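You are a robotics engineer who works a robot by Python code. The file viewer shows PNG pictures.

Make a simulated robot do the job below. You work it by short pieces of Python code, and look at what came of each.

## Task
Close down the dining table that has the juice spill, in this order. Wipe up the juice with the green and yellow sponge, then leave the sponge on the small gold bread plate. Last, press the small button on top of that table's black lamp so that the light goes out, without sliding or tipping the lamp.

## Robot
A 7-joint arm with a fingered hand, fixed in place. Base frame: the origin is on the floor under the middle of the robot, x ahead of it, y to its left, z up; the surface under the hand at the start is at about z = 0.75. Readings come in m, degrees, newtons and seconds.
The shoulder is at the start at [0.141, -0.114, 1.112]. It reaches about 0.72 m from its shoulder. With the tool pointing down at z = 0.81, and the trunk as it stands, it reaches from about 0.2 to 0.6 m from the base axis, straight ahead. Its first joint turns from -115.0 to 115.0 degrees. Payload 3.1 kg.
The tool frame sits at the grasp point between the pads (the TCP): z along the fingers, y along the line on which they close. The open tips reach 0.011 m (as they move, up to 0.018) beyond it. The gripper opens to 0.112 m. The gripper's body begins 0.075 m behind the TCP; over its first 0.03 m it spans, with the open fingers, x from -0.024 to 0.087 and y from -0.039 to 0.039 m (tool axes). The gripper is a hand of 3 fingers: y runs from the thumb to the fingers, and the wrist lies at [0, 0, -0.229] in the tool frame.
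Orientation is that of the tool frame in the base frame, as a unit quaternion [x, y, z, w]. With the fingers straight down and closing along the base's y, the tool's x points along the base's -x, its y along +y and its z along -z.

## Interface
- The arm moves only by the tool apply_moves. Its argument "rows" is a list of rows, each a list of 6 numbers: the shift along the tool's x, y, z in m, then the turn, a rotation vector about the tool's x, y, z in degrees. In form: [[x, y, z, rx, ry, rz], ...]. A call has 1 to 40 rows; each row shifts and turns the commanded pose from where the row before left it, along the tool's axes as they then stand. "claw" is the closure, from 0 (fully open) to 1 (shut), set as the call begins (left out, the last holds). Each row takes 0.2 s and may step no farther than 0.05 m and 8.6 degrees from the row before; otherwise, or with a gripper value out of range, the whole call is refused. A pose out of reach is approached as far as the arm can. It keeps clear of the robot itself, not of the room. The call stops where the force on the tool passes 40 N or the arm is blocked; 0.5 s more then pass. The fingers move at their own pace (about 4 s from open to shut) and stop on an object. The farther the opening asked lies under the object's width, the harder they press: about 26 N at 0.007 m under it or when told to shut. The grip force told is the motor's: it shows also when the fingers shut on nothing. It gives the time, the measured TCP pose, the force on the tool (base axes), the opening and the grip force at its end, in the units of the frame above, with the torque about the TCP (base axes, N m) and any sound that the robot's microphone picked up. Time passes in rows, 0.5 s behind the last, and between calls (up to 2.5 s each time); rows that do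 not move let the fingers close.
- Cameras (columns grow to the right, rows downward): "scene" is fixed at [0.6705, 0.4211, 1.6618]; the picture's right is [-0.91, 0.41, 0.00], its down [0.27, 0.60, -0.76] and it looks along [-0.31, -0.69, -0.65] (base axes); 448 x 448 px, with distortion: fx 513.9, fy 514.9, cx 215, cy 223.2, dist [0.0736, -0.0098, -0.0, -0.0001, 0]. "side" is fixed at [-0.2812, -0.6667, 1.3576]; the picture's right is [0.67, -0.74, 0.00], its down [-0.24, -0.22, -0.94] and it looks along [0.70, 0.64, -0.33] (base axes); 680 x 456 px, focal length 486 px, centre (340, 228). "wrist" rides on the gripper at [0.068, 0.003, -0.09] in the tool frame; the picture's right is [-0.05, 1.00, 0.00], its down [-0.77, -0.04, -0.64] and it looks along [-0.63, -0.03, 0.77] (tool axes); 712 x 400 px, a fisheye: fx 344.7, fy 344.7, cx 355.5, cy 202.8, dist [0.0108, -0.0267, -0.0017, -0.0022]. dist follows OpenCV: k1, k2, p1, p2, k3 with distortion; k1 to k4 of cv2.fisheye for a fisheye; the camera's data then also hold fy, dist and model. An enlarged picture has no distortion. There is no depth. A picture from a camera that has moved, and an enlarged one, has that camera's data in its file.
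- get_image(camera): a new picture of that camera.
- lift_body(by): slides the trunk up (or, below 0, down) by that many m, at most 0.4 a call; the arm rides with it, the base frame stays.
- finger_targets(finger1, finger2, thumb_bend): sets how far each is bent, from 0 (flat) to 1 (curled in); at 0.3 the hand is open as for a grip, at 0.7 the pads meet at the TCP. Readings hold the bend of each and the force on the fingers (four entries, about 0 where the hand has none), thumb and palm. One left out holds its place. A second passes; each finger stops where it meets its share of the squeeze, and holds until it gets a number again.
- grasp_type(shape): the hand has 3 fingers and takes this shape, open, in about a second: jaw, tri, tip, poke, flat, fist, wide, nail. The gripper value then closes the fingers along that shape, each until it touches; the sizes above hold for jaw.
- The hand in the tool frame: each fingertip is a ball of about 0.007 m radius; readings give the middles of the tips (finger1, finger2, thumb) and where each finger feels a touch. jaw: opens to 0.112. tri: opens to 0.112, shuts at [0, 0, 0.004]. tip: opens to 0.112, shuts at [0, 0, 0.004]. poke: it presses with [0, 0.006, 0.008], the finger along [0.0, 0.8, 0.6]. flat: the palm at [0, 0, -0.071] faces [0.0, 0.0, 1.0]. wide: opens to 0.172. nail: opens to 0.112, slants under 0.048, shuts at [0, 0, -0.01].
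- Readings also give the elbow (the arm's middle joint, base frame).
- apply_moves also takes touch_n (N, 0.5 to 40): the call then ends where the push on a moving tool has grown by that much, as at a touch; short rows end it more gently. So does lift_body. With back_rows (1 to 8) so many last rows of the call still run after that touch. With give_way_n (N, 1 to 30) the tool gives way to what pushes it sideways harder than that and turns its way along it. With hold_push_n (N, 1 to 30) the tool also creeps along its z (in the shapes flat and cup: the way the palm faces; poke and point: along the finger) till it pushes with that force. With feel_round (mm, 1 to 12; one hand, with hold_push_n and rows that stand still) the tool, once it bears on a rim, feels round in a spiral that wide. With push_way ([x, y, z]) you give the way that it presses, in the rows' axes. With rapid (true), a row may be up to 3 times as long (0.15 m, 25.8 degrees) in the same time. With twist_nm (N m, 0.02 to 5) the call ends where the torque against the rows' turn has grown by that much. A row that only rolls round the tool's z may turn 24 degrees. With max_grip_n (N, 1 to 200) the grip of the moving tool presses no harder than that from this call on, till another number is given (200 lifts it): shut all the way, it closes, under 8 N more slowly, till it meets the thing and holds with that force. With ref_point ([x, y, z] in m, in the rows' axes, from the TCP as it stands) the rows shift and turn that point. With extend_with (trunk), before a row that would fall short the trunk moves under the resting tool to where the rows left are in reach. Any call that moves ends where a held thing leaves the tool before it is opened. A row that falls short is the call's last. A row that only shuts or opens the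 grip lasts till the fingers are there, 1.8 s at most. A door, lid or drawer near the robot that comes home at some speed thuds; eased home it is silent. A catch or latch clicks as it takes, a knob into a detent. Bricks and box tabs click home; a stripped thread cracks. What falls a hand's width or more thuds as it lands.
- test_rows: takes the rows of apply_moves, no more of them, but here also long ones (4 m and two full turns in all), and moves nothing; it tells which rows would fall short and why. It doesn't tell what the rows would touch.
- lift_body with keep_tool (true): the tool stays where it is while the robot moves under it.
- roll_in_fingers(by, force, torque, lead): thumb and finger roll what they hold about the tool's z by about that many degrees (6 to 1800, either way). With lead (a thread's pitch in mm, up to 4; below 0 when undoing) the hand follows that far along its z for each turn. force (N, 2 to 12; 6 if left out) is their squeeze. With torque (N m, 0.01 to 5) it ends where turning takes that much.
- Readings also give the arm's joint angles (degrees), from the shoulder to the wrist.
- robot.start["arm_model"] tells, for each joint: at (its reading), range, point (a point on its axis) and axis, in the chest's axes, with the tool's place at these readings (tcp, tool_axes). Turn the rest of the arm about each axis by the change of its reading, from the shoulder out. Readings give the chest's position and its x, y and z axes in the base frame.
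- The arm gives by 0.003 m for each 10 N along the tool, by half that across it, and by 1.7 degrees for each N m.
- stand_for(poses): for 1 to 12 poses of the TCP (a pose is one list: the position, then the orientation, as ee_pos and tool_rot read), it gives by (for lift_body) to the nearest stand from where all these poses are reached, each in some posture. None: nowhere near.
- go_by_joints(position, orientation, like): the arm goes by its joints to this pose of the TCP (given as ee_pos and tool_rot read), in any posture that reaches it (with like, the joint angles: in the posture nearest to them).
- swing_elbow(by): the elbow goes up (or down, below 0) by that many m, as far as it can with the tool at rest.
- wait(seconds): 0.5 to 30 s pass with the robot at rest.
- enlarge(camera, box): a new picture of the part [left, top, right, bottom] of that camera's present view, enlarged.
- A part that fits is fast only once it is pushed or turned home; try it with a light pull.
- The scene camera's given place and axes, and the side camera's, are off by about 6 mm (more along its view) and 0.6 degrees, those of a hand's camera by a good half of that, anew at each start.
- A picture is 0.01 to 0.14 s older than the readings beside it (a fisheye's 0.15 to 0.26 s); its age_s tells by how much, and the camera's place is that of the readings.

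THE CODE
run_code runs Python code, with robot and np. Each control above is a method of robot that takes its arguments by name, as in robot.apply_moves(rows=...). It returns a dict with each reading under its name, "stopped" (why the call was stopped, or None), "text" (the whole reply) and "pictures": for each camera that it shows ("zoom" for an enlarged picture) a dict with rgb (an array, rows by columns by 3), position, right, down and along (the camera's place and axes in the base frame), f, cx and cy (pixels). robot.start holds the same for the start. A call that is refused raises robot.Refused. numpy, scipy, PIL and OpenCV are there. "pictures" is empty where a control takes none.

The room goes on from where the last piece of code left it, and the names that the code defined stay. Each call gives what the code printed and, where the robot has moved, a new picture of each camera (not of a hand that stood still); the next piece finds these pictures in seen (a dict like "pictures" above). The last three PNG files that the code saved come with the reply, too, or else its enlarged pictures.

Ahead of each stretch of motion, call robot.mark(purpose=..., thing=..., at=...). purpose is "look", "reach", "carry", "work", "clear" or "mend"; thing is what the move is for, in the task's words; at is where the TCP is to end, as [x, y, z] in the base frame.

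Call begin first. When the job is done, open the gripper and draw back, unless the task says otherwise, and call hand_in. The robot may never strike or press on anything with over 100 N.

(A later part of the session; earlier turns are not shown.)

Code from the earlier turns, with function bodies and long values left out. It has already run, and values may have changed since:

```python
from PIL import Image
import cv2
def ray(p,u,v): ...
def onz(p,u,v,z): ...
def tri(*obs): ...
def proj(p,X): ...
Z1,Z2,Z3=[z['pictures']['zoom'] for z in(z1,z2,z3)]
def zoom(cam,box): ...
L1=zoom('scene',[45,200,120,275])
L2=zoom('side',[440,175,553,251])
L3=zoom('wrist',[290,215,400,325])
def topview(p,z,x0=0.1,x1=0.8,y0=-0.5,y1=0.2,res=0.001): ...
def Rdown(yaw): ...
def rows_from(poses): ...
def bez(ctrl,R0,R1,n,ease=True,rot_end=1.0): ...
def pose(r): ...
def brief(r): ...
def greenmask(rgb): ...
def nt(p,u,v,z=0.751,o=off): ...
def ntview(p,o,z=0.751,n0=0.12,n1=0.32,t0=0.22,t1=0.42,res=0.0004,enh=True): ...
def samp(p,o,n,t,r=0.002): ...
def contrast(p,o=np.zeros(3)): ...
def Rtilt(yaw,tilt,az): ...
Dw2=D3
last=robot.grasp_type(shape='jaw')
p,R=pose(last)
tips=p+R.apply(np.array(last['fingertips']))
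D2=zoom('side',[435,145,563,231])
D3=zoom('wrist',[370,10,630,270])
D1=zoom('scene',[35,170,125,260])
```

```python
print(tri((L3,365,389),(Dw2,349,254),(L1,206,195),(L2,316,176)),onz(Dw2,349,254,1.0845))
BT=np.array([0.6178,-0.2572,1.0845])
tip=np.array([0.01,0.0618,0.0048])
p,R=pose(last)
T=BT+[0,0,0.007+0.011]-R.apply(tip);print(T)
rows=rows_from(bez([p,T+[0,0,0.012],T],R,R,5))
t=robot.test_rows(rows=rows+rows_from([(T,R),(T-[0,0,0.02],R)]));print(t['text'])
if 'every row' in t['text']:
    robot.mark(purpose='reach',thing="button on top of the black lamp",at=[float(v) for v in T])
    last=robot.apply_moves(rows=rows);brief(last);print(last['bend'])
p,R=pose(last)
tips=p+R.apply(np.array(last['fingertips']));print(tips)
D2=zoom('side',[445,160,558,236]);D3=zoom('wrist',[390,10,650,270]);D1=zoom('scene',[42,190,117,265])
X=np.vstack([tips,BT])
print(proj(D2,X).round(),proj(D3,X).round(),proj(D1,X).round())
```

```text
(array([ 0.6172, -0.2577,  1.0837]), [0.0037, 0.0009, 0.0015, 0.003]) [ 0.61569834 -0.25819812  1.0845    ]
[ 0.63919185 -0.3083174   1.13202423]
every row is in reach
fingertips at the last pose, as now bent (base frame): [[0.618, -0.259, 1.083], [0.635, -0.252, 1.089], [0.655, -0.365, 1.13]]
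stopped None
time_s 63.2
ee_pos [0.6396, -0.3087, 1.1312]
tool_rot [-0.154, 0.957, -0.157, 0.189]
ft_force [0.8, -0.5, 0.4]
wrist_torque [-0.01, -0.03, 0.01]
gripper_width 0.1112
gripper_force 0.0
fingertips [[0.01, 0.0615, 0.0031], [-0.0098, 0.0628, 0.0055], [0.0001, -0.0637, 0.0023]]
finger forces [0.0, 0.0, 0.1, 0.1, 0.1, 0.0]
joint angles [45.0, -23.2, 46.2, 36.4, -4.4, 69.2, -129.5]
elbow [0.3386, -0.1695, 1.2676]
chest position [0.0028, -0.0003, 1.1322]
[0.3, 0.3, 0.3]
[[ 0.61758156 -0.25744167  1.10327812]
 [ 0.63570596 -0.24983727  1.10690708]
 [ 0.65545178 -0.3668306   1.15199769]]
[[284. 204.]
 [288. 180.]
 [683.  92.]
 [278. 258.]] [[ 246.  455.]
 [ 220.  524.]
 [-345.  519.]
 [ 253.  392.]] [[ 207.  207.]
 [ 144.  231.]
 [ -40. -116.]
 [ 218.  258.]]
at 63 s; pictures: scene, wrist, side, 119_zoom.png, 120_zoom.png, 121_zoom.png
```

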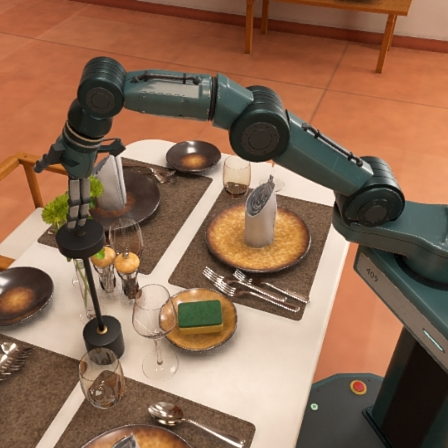

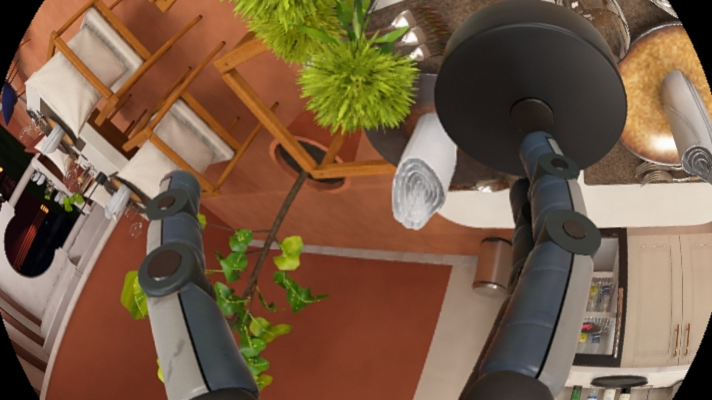

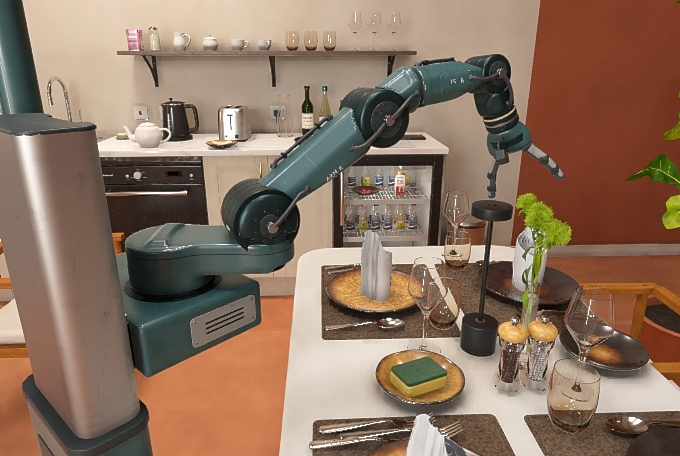

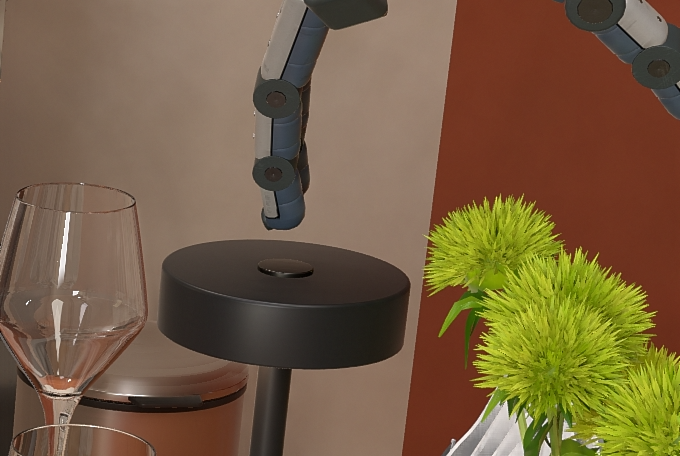

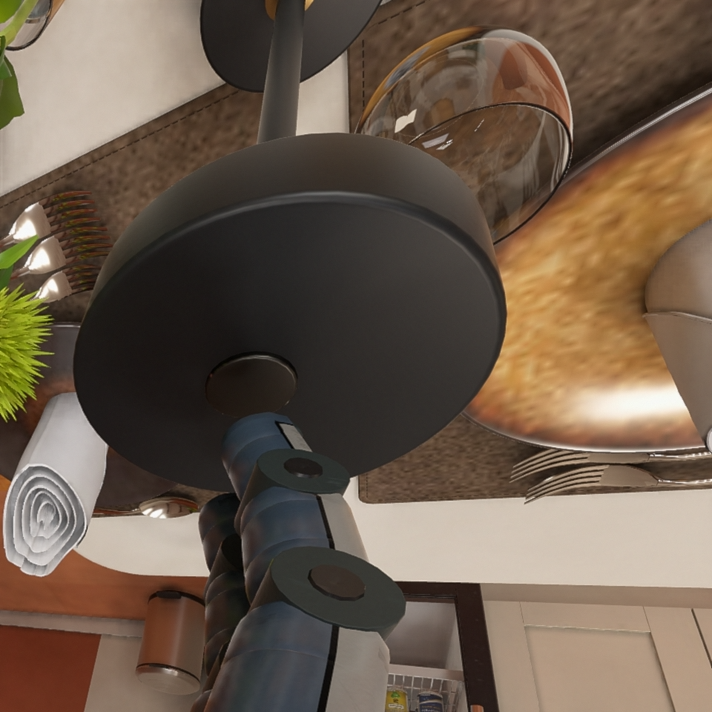

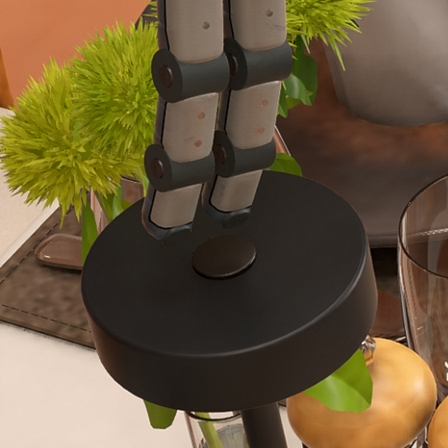

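```python
a=tri((D2,284,210),(D1,225,198))[0];b=tri((D2,286,266),(D1,224,255))[0];print(a,b,b-a)
ON=dict(seen)
d=np.clip((b-a)[:2],-0.003,0.003)
p,R=pose(last)
pts=[p,p+[d[0]/2,d[1]/2,-0.0035],p+[d[0],d[1],-0.007],p+[d[0],d[1],-0.009]]
for i in range(11): pts.append(pts[-1]+[0,0,-0.001])
at=pts[-1]
for dz in(0.006,0.010,0.010): pts.append(pts[-1]+[0,0,dz])
rows=rows_from([(x,R) for x in pts])
robot.mark(purpose='work',thing="press the button on top of the black lamp",at=[float(v) for v in p+[d[0],d[1],-0.015]])
last=robot.apply_moves(rows=rows,touch_n=4,back_rows=3);print(last['text'])
```

```text
[ 0.6122 -0.2599  1.1027] [ 0.616  -0.2607  1.0825] [ 0.0038 -0.0008 -0.0202]
time_s: 67.1
ee_pos: [0.642, -0.3095, 1.1444]
tool_rot: [-0.154, 0.957, -0.157, 0.189]
ft_force: [0.1, 0.6, -0.8]
wrist_torque: [0.02, -0.03, 0.05]
gripper_width: 0.1119
gripper_force: 0.0
shape: jaw
bend: [0.3, 0.3, 0.3]
finger forces: [0.0, 0.1, 0.1, 0.1, 0.0, 0.1]
fingertips: [[0.0103, 0.0613, 0.0053], [-0.0098, 0.0628, 0.0055], [0.0001, -0.0637, 0.0023]]
joint angles: [39.7, -16.2, 48.3, 29.0, -3.5, 74.4, -131.7]
elbow: [0.349, -0.1704, 1.2633]
joints allow a turn about the tool's z of: [310.0, -40.0]
a touch in row 11; it went on from row 15
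trunk travel left (down, up): [-0.71, 0.28]
chest position: [0.0027, -0.0003, 1.1322]
chest axes: [[1.0, 0.0, -0.0016], [0.0, 1.0, 0.0006], [0.0016, -0.0006, 1.0]]
heard: click
at 67 s; pictures: scene, wrist, side
```

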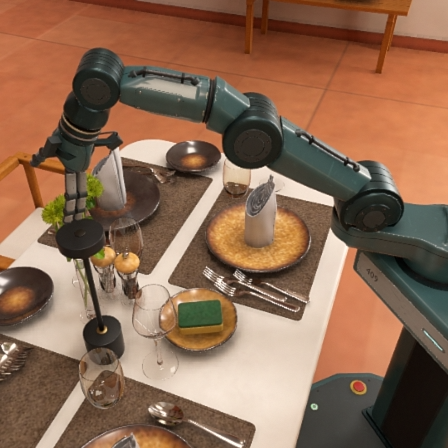

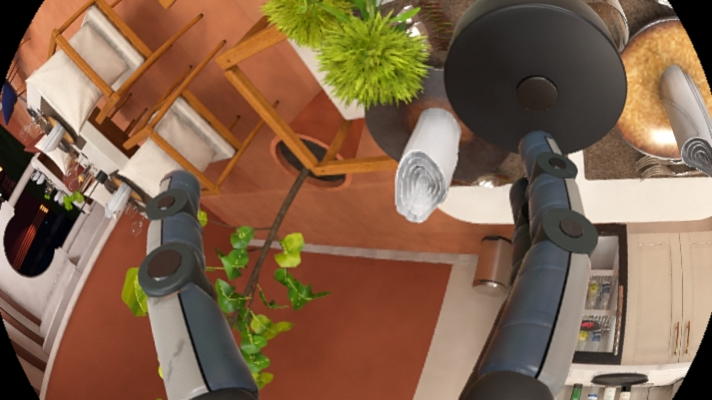

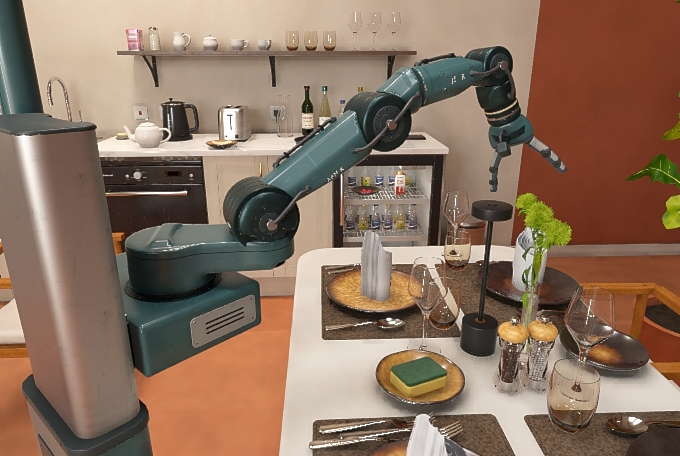

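```python
ims=[]
for c in('scene','side'):
    a=ON[c]['rgb'].astype(float);b=seen[c]['rgb'].astype(float)
    ims.append(np.clip(128+4*(b-a),0,255).astype(np.uint8)[:448])
    for X in([0.54,-0.26,.751],[0.50,-0.12,.751],[0.3,-0.05,.751],[0.2,-0.12,.751]):
        u,v=proj(seen[c],X)[0].round().astype(int);print(c,X,a[v-2:v+3,u-2:u+3].mean((0,1)).round(),b[v-2:v+3,u-2:u+3].mean((0,1)).round())
Image.fromarray(np.hstack(ims)).save('diff.png')
Z3b=zoom('scene',[30,190,180,380])
Image.fromarray(np.hstack([Z3['rgb'],Z3b['rgb']])).save('lamp_cmp.png')
Z2b=zoom('side',[270,320,480,440])
Image.fromarray(np.hstack([Z2['rgb'],Z2b['rgb']])).save('side_cmp.png')
```

```text
scene [0.54, -0.26, 0.751] [213. 188. 165.] [201. 179. 160.]
scene [0.5, -0.12, 0.751] [243. 224. 206.] [242. 224. 207.]
scene [0.3, -0.05, 0.751] [240. 222. 204.] [238. 220. 201.]
scene [0.2, -0.12, 0.751] [224. 203. 183.] [222. 202. 182.]
side [0.54, -0.26, 0.751] [204. 188. 170.] [192. 178. 164.]
side [0.5, -0.12, 0.751] [230. 220. 208.] [229. 219. 207.]
side [0.3, -0.05, 0.751] [230. 219. 207.] [227. 216. 203.]
side [0.2, -0.12, 0.751] [212. 199. 184.] [211. 198. 183.]
at 67 s; pictures: diff.png, lamp_cmp.png, side_cmp.png
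```

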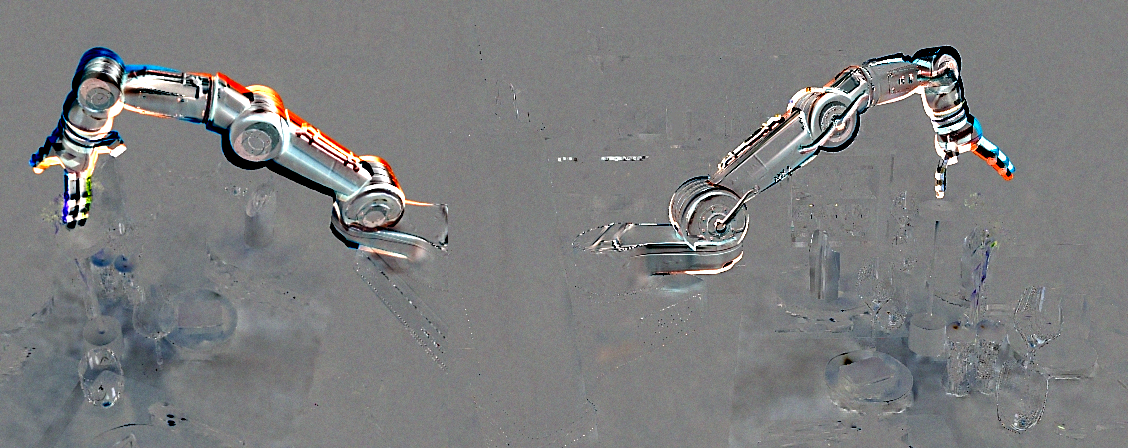

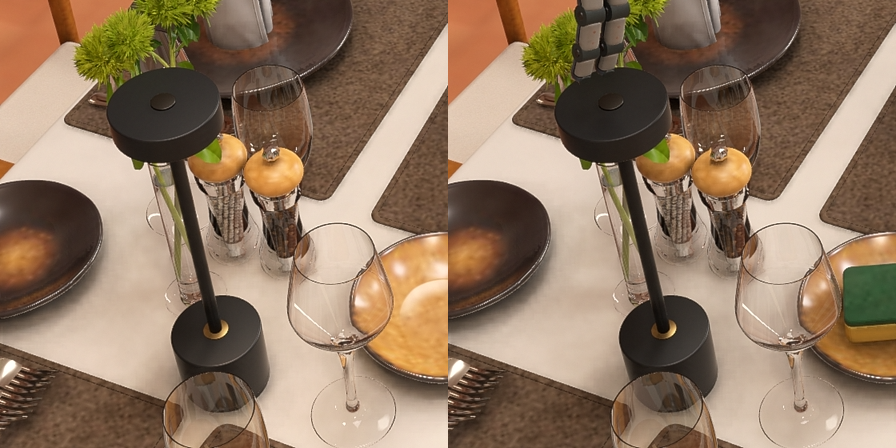

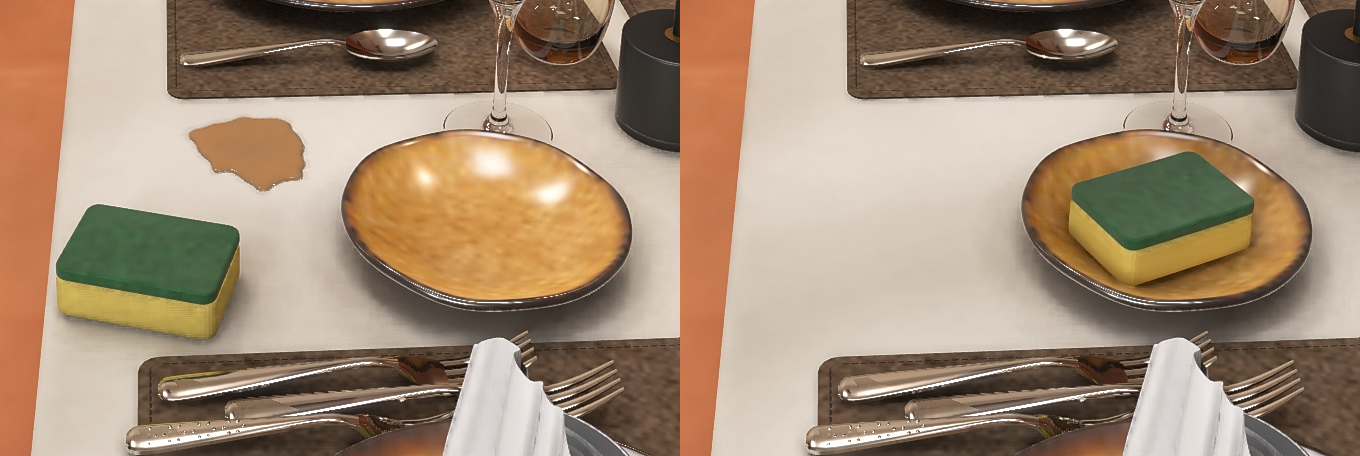

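```python
Z1b=zoom('scene',[150,270,340,440])
a=Z1['rgb'][320:410,0:110];b=Z1b['rgb'][320:410,0:110]
Image.fromarray(cv2.resize(np.hstack([a,b]),None,fx=5,fy=5,interpolation=cv2.INTER_CUBIC)).save('spoon.png')
Image.fromarray(np.hstack([Z1['rgb'],Z1b['rgb']])).save('scene_cmp.png')
```

```text
at 67 s; pictures: spoon.png, scene_cmp.png
```

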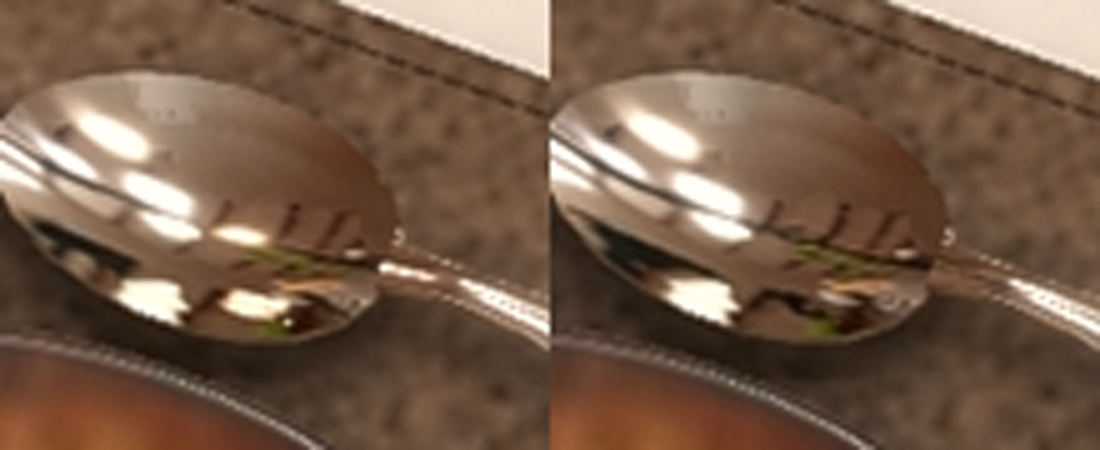

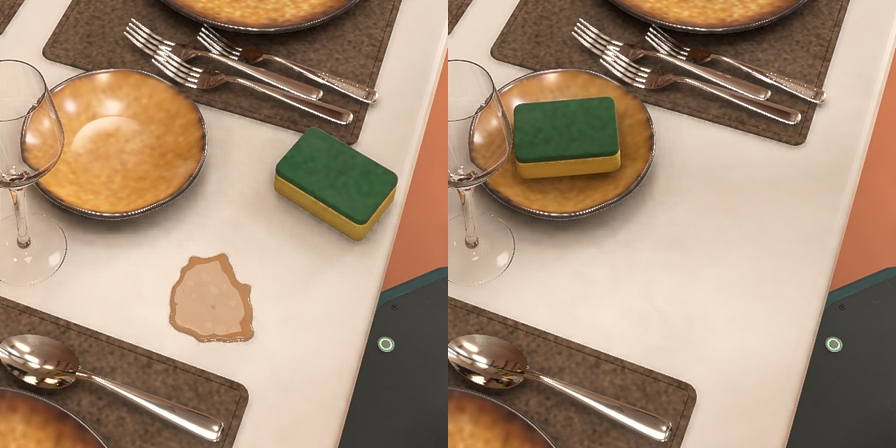

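```python
p,R=pose(last)
E=np.array([0.47,-0.255,1.24])
rows=rows_from(bez([p,p+[-0.035,0.012,0.06],E],R,R,9))
t=robot.test_rows(rows=rows);print(t['text'])
if 'every row' in t['text']:
    robot.mark(purpose='clear',thing='black lamp',at=[float(v) for v in E])
    last=robot.apply_moves(rows=rows);brief(last)
Z1c=zoom('scene',[150,270,340,440]);Z3c=zoom('scene',[30,190,180,380])
```

```text
every row is in reach
fingertips at the last pose, as now bent (base frame): [[0.448, -0.204, 1.21], [0.466, -0.196, 1.216], [0.486, -0.314, 1.26]]
stopped None
time_s 69.3
ee_pos [0.4712, -0.255, 1.2405]
tool_rot [-0.154, 0.957, -0.157, 0.191]
ft_force [0.3, -0.3, 0.5]
wrist_torque [-0.02, 0.02, 0.0]
gripper_width 0.1119
gripper_force 0.1
fingertips [[0.0103, 0.0613, 0.0053], [-0.0098, 0.0628, 0.0055], [0.0001, -0.0637, 0.0023]]
finger forces [0.1, 0.0, 0.0, 0.0, 0.0, 0.0]
joint angles [61.8, -44.8, 2.3, 76.9, -6.7, 72.9, -124.9]
elbow [0.1639, -0.1388, 1.3674]
chest position [0.0012, 0.0002, 1.1332]
at 69 s; pictures: scene, wrist, side, 130_zoom.png, 131_zoom.png
```

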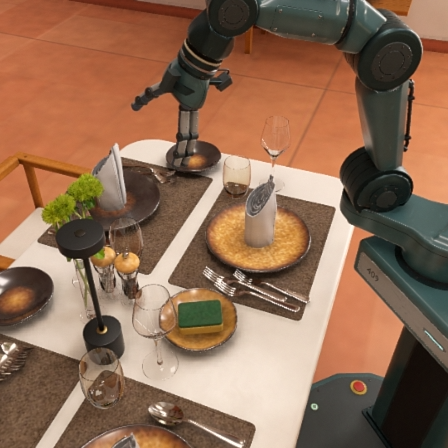

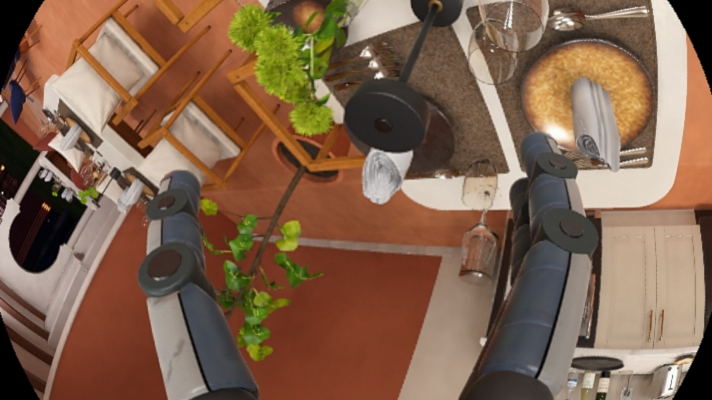

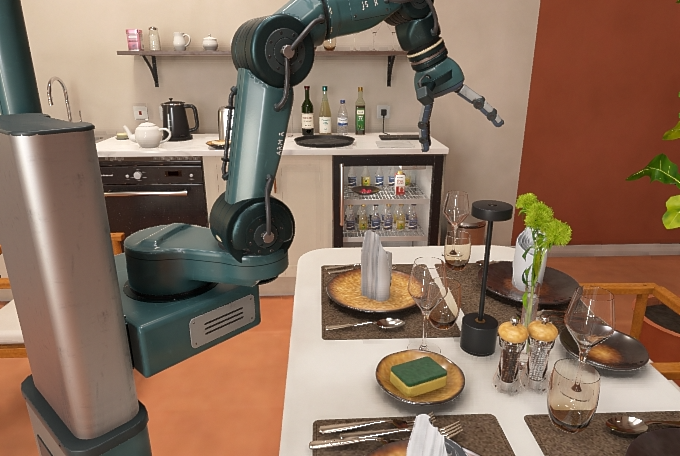

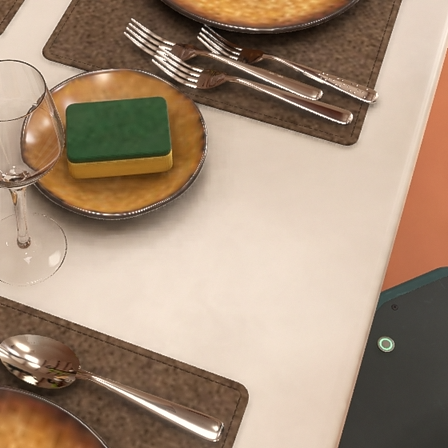

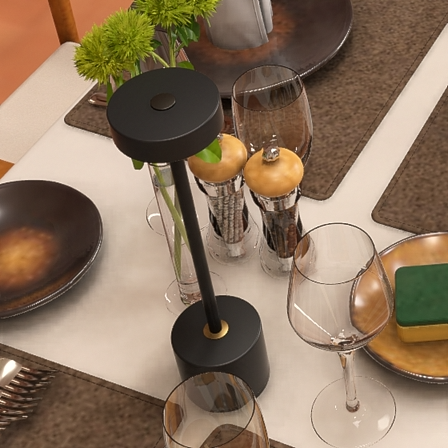

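Request:
hand_in()

```text
Handed in.
```

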